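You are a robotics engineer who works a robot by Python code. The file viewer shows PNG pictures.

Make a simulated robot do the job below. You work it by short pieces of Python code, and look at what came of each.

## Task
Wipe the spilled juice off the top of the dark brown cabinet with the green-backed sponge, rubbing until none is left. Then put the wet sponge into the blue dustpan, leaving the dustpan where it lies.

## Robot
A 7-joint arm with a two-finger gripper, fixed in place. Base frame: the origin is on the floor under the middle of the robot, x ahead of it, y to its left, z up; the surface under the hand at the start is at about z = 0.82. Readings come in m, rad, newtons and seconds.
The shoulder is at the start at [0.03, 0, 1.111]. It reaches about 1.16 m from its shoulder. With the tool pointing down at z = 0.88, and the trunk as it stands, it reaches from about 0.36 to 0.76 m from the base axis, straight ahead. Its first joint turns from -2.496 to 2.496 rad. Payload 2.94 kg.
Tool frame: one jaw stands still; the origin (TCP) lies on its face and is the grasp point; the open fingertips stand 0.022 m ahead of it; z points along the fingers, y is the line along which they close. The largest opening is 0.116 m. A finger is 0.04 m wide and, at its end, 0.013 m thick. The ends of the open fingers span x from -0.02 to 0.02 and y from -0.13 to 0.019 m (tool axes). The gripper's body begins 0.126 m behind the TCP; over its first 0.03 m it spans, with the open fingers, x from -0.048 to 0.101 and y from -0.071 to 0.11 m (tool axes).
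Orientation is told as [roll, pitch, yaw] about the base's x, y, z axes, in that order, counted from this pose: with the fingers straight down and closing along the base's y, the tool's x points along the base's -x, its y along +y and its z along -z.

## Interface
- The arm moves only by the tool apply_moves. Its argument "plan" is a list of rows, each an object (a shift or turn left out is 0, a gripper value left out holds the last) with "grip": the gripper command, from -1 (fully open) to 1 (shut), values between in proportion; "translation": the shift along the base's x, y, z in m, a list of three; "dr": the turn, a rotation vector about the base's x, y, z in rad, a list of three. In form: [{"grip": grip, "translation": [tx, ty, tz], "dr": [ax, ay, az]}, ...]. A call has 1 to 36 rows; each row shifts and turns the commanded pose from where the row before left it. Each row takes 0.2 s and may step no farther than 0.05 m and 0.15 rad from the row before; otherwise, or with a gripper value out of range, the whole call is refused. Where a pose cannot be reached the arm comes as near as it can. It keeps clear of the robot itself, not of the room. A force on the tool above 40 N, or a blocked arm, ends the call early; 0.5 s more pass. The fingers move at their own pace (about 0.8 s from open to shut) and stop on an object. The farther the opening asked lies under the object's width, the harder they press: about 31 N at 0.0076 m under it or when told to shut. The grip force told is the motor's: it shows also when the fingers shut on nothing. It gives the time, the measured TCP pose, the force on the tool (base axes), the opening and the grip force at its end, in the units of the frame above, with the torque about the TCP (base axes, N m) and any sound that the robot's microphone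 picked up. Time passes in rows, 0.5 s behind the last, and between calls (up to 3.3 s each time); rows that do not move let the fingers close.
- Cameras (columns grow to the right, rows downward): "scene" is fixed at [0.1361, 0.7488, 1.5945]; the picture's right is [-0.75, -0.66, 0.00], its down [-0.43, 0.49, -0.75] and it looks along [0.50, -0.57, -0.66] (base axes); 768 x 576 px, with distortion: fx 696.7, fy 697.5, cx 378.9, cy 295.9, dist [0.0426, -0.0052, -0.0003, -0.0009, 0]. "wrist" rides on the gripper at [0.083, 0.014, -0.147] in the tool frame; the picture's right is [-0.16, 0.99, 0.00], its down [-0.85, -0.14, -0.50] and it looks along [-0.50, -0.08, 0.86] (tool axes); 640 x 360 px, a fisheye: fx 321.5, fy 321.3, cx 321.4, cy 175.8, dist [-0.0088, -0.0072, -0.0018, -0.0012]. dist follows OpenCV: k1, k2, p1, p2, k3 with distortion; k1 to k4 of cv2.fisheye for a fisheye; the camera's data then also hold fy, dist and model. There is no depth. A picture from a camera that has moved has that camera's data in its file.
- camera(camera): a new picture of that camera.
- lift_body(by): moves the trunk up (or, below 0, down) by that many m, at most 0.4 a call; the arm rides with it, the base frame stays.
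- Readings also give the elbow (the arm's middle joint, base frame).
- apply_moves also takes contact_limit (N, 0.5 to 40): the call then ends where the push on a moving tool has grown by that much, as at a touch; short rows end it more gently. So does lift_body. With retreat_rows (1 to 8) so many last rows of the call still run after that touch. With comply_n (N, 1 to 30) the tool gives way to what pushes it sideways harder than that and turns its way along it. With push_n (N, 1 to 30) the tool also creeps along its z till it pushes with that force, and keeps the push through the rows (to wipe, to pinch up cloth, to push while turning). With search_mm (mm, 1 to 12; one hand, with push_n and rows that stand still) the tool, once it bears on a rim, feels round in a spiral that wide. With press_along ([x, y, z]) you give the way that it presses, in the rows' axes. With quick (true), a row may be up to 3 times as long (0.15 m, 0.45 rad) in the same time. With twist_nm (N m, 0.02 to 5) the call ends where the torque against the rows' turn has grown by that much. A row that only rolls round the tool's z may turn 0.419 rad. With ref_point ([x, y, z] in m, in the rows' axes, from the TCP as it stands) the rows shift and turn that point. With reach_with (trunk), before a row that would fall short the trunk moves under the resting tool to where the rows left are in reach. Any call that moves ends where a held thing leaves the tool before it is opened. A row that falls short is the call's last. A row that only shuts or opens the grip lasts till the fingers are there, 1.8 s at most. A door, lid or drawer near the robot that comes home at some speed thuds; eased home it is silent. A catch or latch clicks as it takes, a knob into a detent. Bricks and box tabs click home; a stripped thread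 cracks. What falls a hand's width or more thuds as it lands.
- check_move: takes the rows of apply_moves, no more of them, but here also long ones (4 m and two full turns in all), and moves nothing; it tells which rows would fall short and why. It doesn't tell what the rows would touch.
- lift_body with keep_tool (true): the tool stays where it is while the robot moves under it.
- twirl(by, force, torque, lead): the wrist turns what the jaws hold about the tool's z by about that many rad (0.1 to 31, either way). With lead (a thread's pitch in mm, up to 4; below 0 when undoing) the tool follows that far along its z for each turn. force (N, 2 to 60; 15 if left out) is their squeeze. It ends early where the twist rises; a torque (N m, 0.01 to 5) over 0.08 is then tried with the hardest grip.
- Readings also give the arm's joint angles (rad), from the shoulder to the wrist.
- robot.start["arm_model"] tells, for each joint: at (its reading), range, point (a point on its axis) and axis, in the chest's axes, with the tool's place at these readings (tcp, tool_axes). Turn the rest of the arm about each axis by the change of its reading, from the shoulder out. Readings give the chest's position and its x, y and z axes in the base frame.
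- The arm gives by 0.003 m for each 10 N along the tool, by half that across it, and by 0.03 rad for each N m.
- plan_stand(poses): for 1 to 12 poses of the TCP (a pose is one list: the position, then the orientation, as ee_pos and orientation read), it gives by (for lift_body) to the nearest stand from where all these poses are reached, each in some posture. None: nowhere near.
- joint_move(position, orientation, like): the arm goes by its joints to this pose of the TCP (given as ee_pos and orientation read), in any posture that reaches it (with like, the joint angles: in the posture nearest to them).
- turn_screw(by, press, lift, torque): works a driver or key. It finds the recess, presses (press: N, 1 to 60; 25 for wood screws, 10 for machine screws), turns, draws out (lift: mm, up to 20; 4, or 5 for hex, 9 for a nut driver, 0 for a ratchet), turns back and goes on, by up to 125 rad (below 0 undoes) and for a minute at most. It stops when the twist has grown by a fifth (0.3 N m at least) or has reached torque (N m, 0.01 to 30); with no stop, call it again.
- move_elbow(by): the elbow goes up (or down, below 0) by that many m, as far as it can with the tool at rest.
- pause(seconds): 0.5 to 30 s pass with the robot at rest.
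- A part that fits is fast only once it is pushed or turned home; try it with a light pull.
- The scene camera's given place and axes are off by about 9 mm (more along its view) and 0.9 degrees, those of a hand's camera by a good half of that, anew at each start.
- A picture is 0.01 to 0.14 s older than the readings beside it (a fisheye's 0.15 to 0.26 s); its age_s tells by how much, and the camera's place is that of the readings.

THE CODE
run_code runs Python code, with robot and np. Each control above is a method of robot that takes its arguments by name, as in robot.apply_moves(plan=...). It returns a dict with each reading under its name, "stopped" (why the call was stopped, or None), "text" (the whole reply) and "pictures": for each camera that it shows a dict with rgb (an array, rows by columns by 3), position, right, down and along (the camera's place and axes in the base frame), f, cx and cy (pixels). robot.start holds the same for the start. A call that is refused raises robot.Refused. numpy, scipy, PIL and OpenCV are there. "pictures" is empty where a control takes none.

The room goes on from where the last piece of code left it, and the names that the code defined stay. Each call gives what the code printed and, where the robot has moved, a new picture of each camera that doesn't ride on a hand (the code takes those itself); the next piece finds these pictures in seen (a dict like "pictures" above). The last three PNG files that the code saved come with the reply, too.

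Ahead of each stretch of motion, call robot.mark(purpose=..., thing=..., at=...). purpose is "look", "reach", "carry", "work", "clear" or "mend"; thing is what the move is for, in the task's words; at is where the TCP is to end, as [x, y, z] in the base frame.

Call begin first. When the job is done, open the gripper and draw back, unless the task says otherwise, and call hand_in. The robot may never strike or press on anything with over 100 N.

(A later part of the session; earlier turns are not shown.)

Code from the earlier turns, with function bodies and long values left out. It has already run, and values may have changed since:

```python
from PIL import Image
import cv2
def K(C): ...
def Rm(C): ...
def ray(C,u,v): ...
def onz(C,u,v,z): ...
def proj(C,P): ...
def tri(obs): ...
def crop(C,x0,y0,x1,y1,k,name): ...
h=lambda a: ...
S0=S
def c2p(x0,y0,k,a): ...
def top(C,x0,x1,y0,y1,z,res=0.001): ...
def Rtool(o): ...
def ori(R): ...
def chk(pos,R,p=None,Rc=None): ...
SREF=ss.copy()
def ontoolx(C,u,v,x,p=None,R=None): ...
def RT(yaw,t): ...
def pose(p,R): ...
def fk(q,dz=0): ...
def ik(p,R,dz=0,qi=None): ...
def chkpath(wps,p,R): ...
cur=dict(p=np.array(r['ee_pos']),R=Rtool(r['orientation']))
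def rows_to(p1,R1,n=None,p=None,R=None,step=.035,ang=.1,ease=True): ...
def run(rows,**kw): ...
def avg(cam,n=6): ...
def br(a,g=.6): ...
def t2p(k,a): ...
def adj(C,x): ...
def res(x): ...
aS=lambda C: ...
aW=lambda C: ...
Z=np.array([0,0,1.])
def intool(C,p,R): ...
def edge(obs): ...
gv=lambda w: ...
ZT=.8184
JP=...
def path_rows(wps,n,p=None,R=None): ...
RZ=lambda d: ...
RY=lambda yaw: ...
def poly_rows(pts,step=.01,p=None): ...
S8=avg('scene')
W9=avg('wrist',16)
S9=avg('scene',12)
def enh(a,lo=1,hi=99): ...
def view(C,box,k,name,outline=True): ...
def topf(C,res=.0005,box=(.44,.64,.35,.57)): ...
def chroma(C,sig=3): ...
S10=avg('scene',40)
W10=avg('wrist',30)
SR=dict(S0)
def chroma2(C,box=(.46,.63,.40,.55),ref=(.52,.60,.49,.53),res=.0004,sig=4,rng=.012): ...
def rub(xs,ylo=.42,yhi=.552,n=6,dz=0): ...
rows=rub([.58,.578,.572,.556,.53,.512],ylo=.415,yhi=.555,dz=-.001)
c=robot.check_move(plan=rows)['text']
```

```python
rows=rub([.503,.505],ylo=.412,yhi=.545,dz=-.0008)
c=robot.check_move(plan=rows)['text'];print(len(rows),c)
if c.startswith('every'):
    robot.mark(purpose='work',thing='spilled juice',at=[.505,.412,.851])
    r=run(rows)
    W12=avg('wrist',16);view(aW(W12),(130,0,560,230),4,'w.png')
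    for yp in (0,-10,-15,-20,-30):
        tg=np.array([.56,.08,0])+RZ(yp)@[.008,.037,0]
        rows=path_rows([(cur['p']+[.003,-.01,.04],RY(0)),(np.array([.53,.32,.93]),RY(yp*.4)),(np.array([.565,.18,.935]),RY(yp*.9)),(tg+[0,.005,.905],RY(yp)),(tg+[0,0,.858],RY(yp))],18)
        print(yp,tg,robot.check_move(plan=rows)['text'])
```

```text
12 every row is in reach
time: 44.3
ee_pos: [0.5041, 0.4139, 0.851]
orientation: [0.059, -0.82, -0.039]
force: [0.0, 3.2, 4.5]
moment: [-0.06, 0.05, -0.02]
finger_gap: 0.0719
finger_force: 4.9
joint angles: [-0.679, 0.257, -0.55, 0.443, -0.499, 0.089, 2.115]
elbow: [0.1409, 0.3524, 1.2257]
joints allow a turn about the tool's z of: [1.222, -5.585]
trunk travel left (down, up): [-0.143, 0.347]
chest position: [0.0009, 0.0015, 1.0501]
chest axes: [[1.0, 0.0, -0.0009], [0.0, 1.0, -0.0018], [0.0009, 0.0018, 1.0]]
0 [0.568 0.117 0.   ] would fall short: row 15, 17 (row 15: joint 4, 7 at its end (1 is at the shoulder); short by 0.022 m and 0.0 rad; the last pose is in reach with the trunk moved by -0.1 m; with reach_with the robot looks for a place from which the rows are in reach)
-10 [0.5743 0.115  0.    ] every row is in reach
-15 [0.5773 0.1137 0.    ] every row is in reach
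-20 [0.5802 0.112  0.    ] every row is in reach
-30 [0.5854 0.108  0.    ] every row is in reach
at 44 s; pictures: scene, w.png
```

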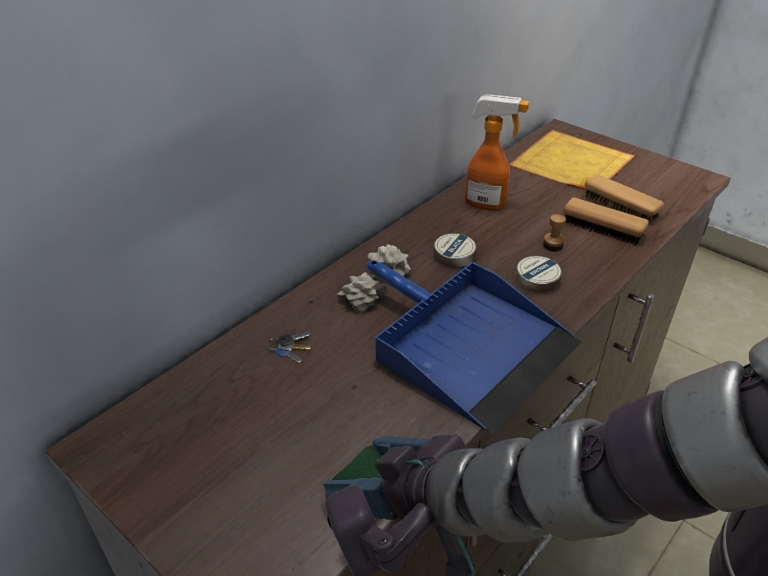

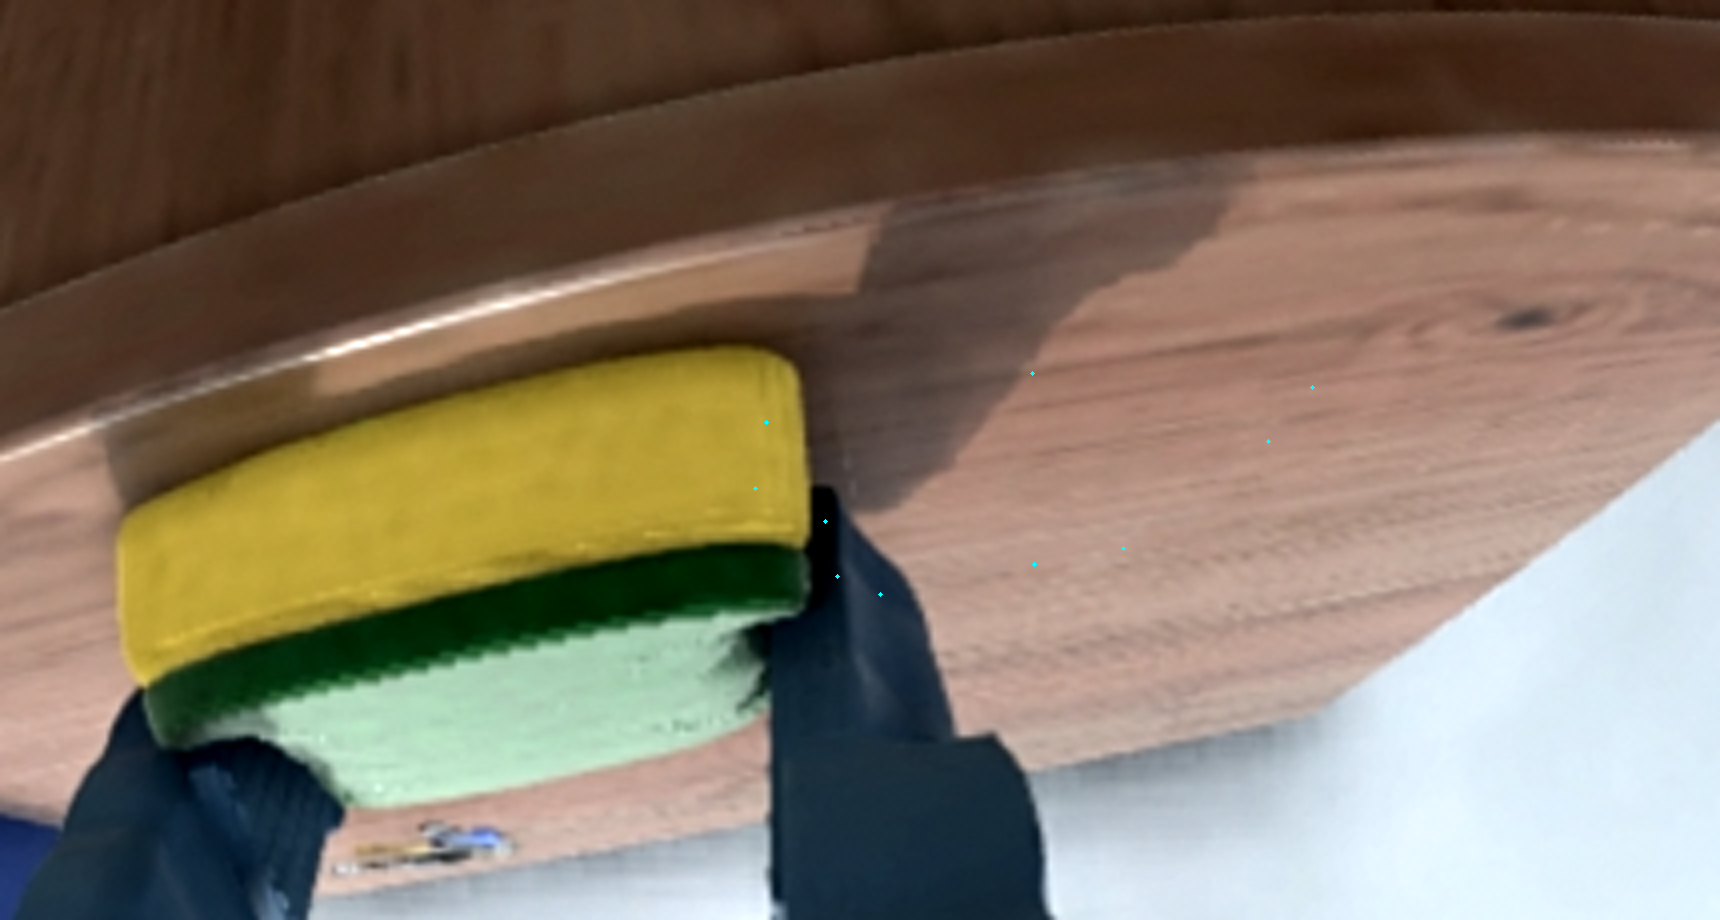

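```python
yp=-18;tg=np.array([.562,.08,0])+RZ(yp)@[.008,.037,0]
rows=path_rows([(cur['p']+[.003,-.008,.04],RY(0)),(np.array([.53,.32,.94]),RY(yp*.4)),(np.array([.568,.175,.942]),RY(yp*.9)),(tg+[0,.003,.90],RY(yp))],15)
c=robot.check_move(plan=rows+[dict(translation=[0,-.003,-.042])])['text'];print(c)
if c.startswith('every'):
    robot.mark(purpose='carry',thing='wet sponge into the blue dustpan',at=[float(tg[0]),float(tg[1]),.86])
    r=run(rows)
    W13=avg('wrist',6);S13=avg('scene',40)
    Image.fromarray(br(W13['rgb'])).resize((1280,720),Image.BICUBIC).save('w.png')
    kw=dict(box=(.44,.64,.31,.59),rng=.025)
    Image.fromarray(np.hstack([chroma2(aS(SR),**kw),chroma2(aS(S13),**kw)])).save('c.png')
```

```text
every row is in reach
time: 47.7
ee_pos: [0.5795, 0.1161, 0.8973]
orientation: [0.042, -0.829, -0.355]
force: [0.2, -1.2, -1.0]
moment: [0.0, -0.04, 0.02]
finger_gap: 0.0717
finger_force: 3.6
joint angles: [-0.433, 0.187, -0.595, 0.588, -0.394, -0.068, 2.049]
elbow: [0.2107, 0.2634, 1.2377]
joints allow a turn about the tool's z of: [3.84, -5.236]
trunk travel left (down, up): [-0.143, 0.347]
chest position: [0.0002, 0.001, 1.0491]
chest axes: [[1.0, 0.0, -0.0014], [0.0, 1.0, -0.0011], [0.0014, 0.0011, 1.0]]
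at 48 s; pictures: scene, w.png, c.png
```

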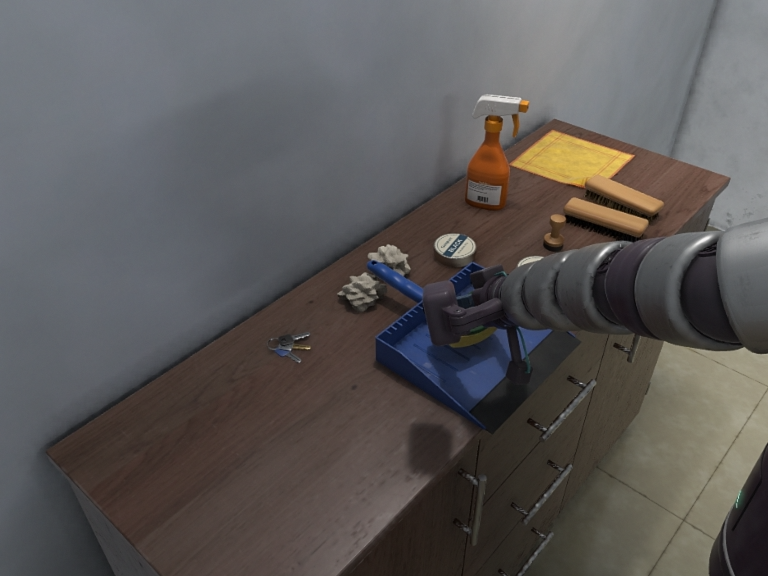

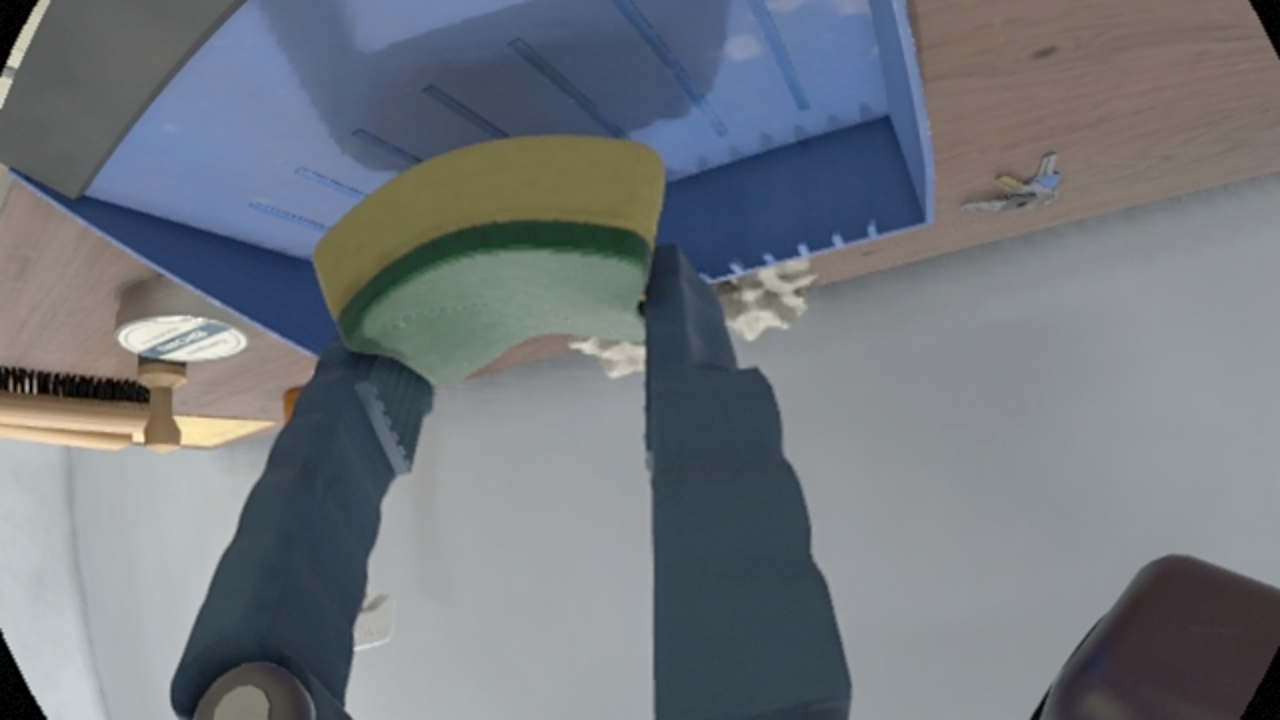

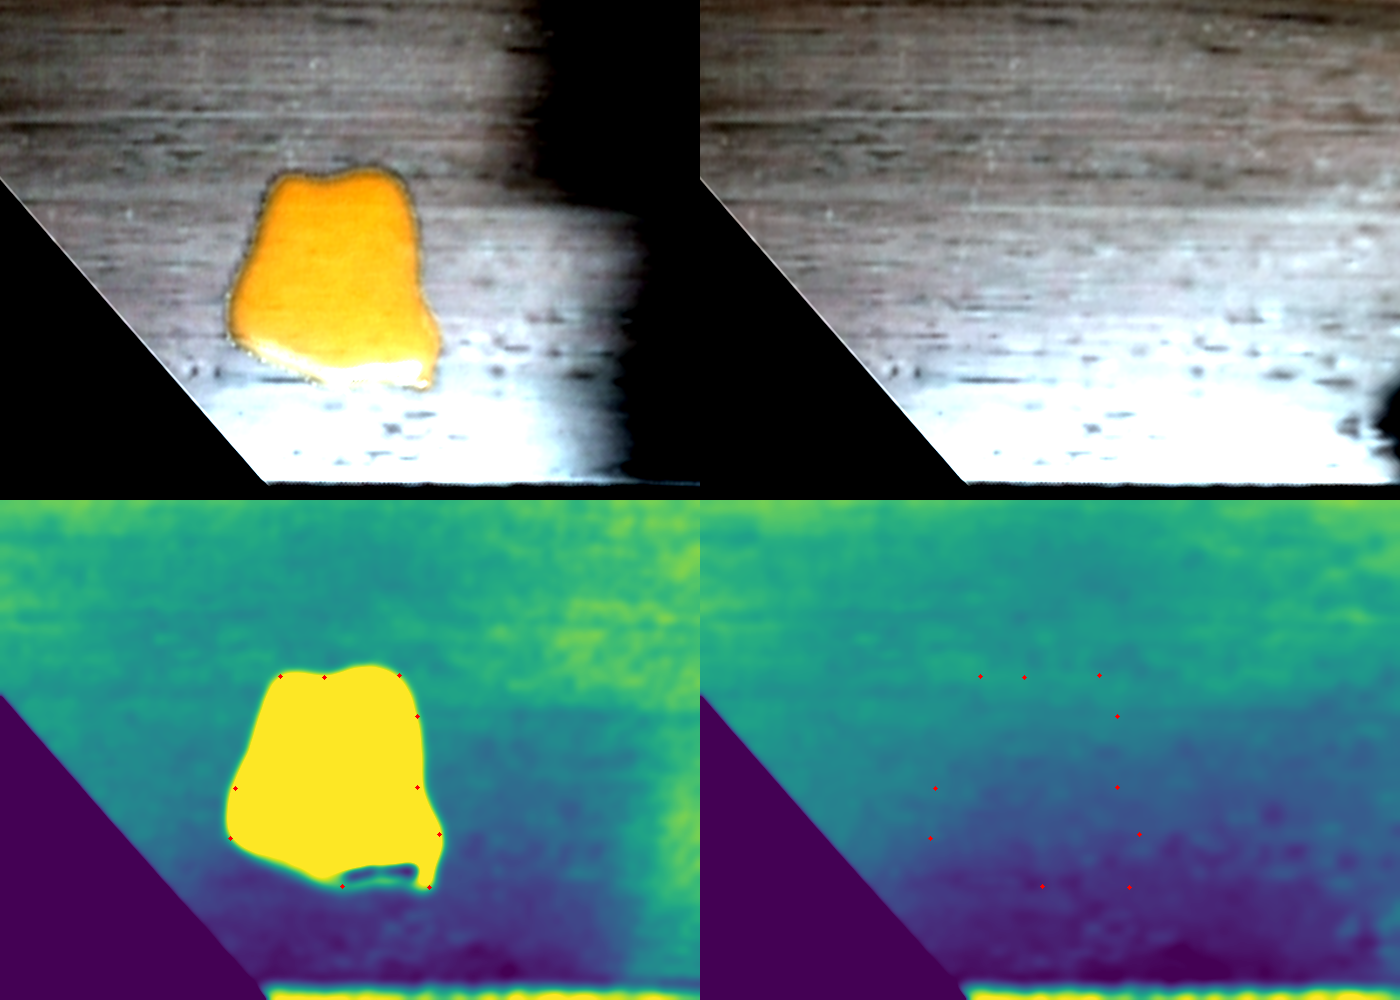

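```python
Vp=RZ(yp)@[0,1,0];Up=RZ(yp)@[1,0,0]
r=run([dict(translation=[0,0,-d]) for d in (.012,.012,.008,.004)]+[dict()])
if r['stopped'] is None and r['force'][2]<8:
    end=cur['p']+.009*Vp-.02*Up+.16*Z
    robot.mark(purpose='clear',thing='wet sponge',at=[float(v) for v in end])
    r=run([dict(grip=gv(.085)),dict(grip=gv(.10),translation=[float(v) for v in .003*Vp]),dict(grip=-1,translation=[float(v) for v in .005*Vp]),dict()])
    W14=avg('wrist',4);Image.fromarray(br(W14['rgb'])).resize((1280,720),Image.BICUBIC).save('w.png')
```

```text
time: 48.9
ee_pos: [0.5811, 0.113, 0.8632]
orientation: [0.04, -0.828, -0.353]
force: [0.1, 0.2, 1.3]
moment: [-0.03, -0.03, 0.02]
finger_gap: 0.072
finger_force: 4.4
joint angles: [-0.417, 0.218, -0.641, 0.586, -0.209, -0.077, 1.979]
elbow: [0.2091, 0.2689, 1.2074]
joints allow a turn about the tool's z of: [3.84, -4.887]
trunk travel left (down, up): [-0.143, 0.347]
chest position: [0.0002, 0.001, 1.0492]
chest axes: [[1.0, 0.0, -0.0013], [0.0, 1.0, -0.001], [0.0013, 0.001, 1.0]]
time: 50.4
ee_pos: [0.5843, 0.123, 0.864]
orientation: [0.047, -0.831, -0.357]
force: [-0.6, -0.3, -0.4]
moment: [-0.03, 0.04, -0.01]
finger_gap: 0.1162
finger_force: 0.1
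joint angles: [-0.417, 0.22, -0.62, 0.578, -0.099, -0.066, 1.845]
elbow: [0.2141, 0.2749, 1.2123]
joints allow a turn about the tool's z of: [3.84, -4.887]
trunk travel left (down, up): [-0.143, 0.347]
chest position: [0.0009, 0.0021, 1.0499]
chest axes: [[1.0, 0.0, -0.0013], [0.0, 1.0, -0.001], [0.0013, 0.001, 1.0]]
at 50 s; pictures: scene, w.png
```

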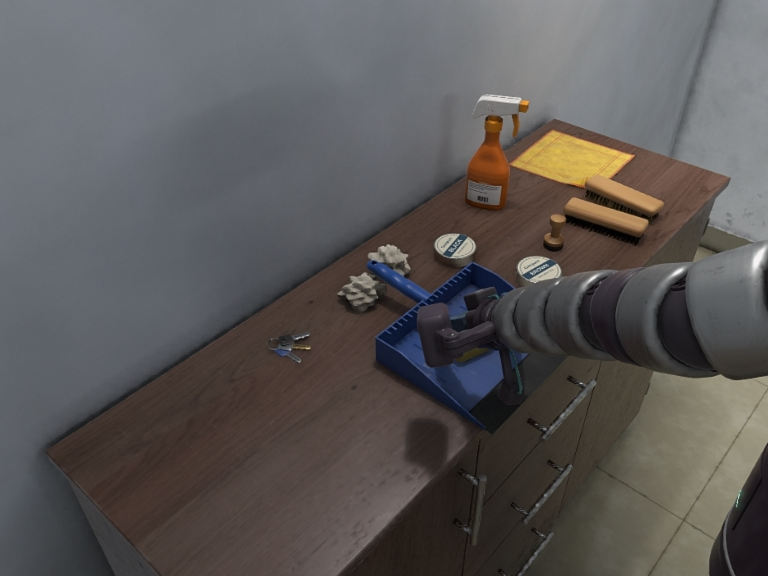

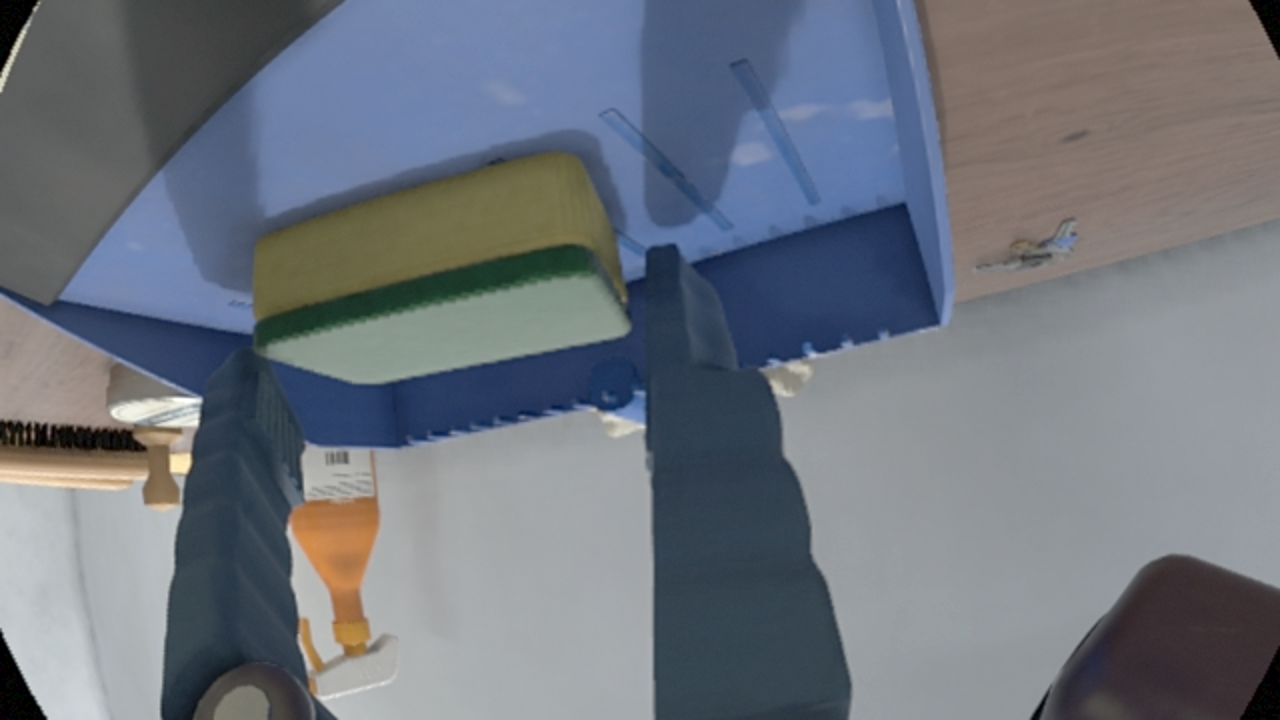

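```python
end=cur['p']+[0,0,.19]
rows=path_rows([(cur['p']+[0,0,.05],cur['R']),(end,RT(-18,32))],8)
c=robot.check_move(plan=rows)['text'];print(c)
if c.startswith('every'):
    robot.mark(purpose='clear',thing='wet sponge',at=[float(v) for v in end])
    r=run(rows)
    S15=avg('scene',20)
    Image.fromarray(br(S15['rgb'],.8)).resize((1536,1152),Image.BICUBIC).save('s.png')
    Image.fromarray(np.clip((S15['f32']-SREF)*4+128,0,255).astype(np.uint8)).save('d.png')
```

```text
every row is in reach
time: 52.5
ee_pos: [0.584, 0.1213, 1.0518]
orientation: [0.001, -0.549, -0.305]
force: [0.7, -0.2, -0.6]
moment: [0.03, -0.02, -0.02]
finger_gap: 0.1162
finger_force: 0.0
joint angles: [-0.417, 0.094, -0.007, 0.464, -0.583, 0.218, 1.134]
elbow: [0.2627, 0.1058, 1.447]
joints allow a turn about the tool's z of: [2.793, -4.363]
trunk travel left (down, up): [-0.143, 0.347]
chest position: [0.0022, 0.0005, 1.0483]
chest axes: [[1.0, -0.0001, -0.0015], [0.0001, 1.0, -0.0005], [0.0015, 0.0005, 1.0]]
at 52 s; pictures: scene, s.png, d.png
```

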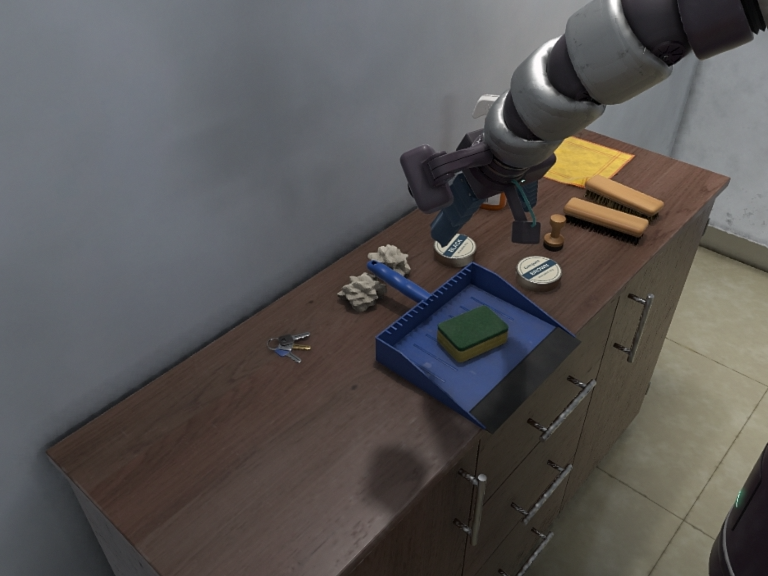

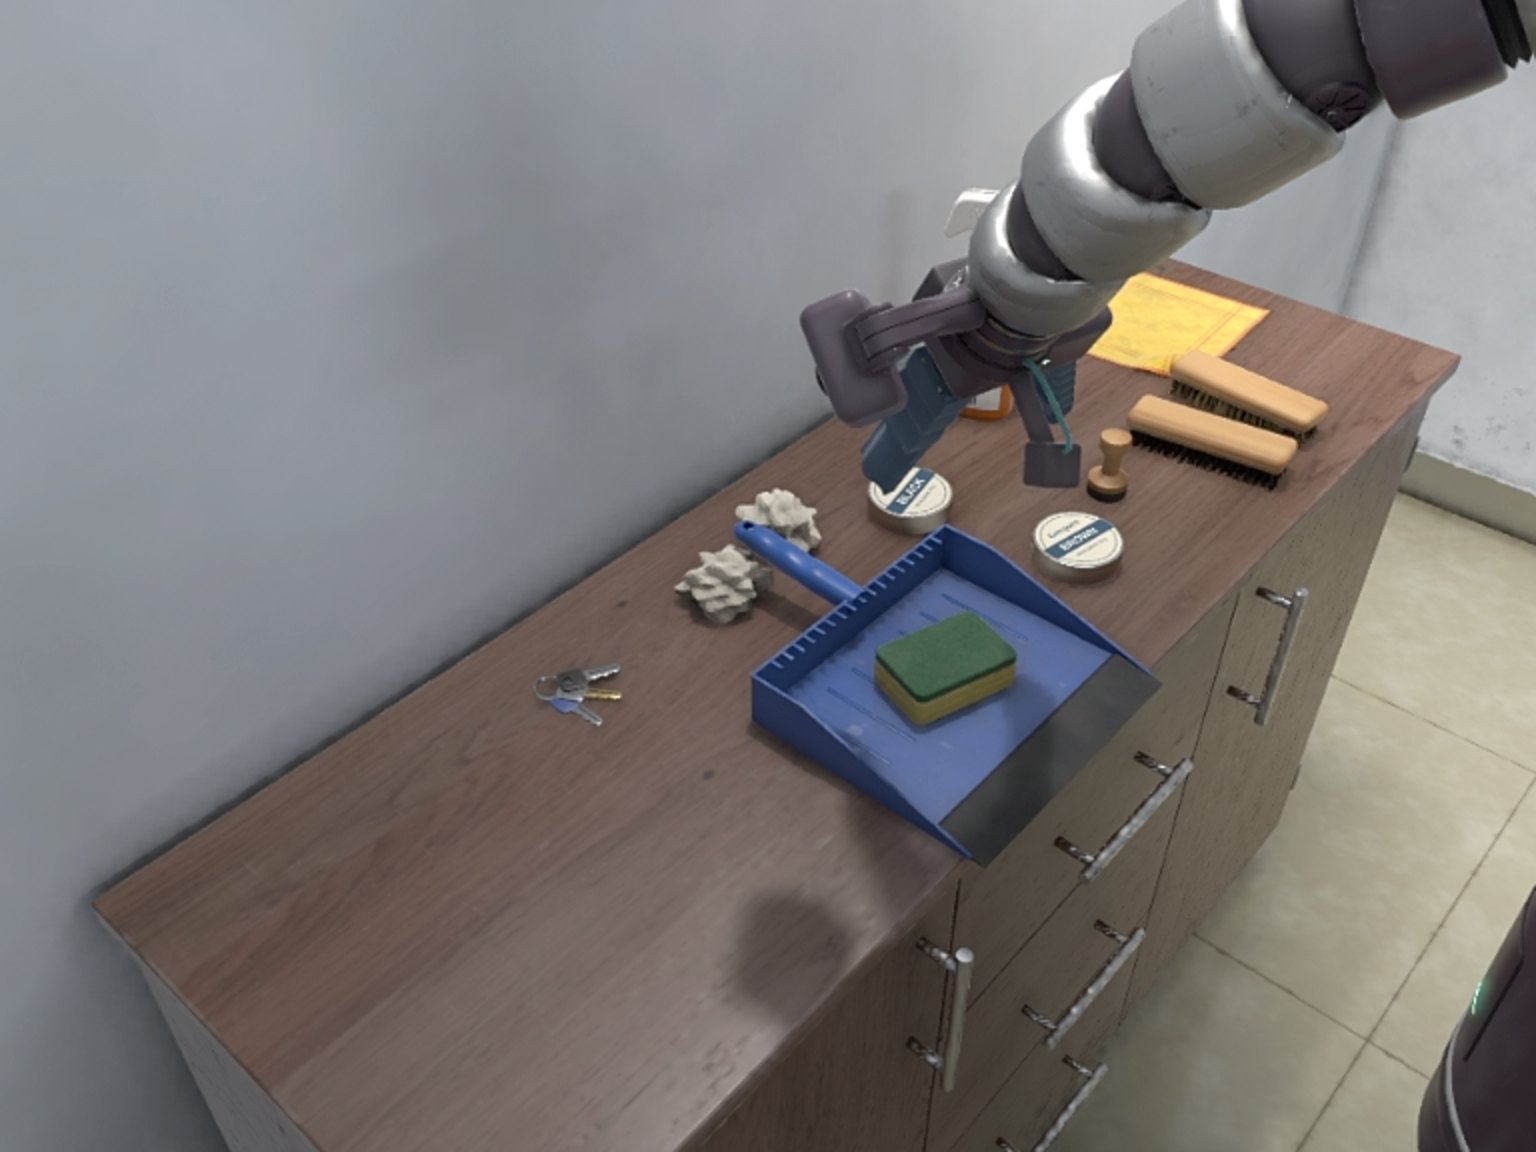

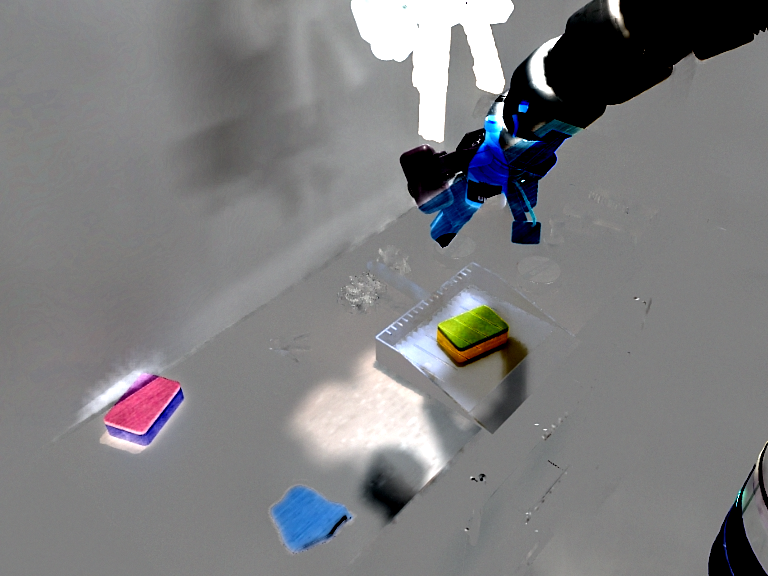

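Request:
hand_in()

```text
Handed in.
```

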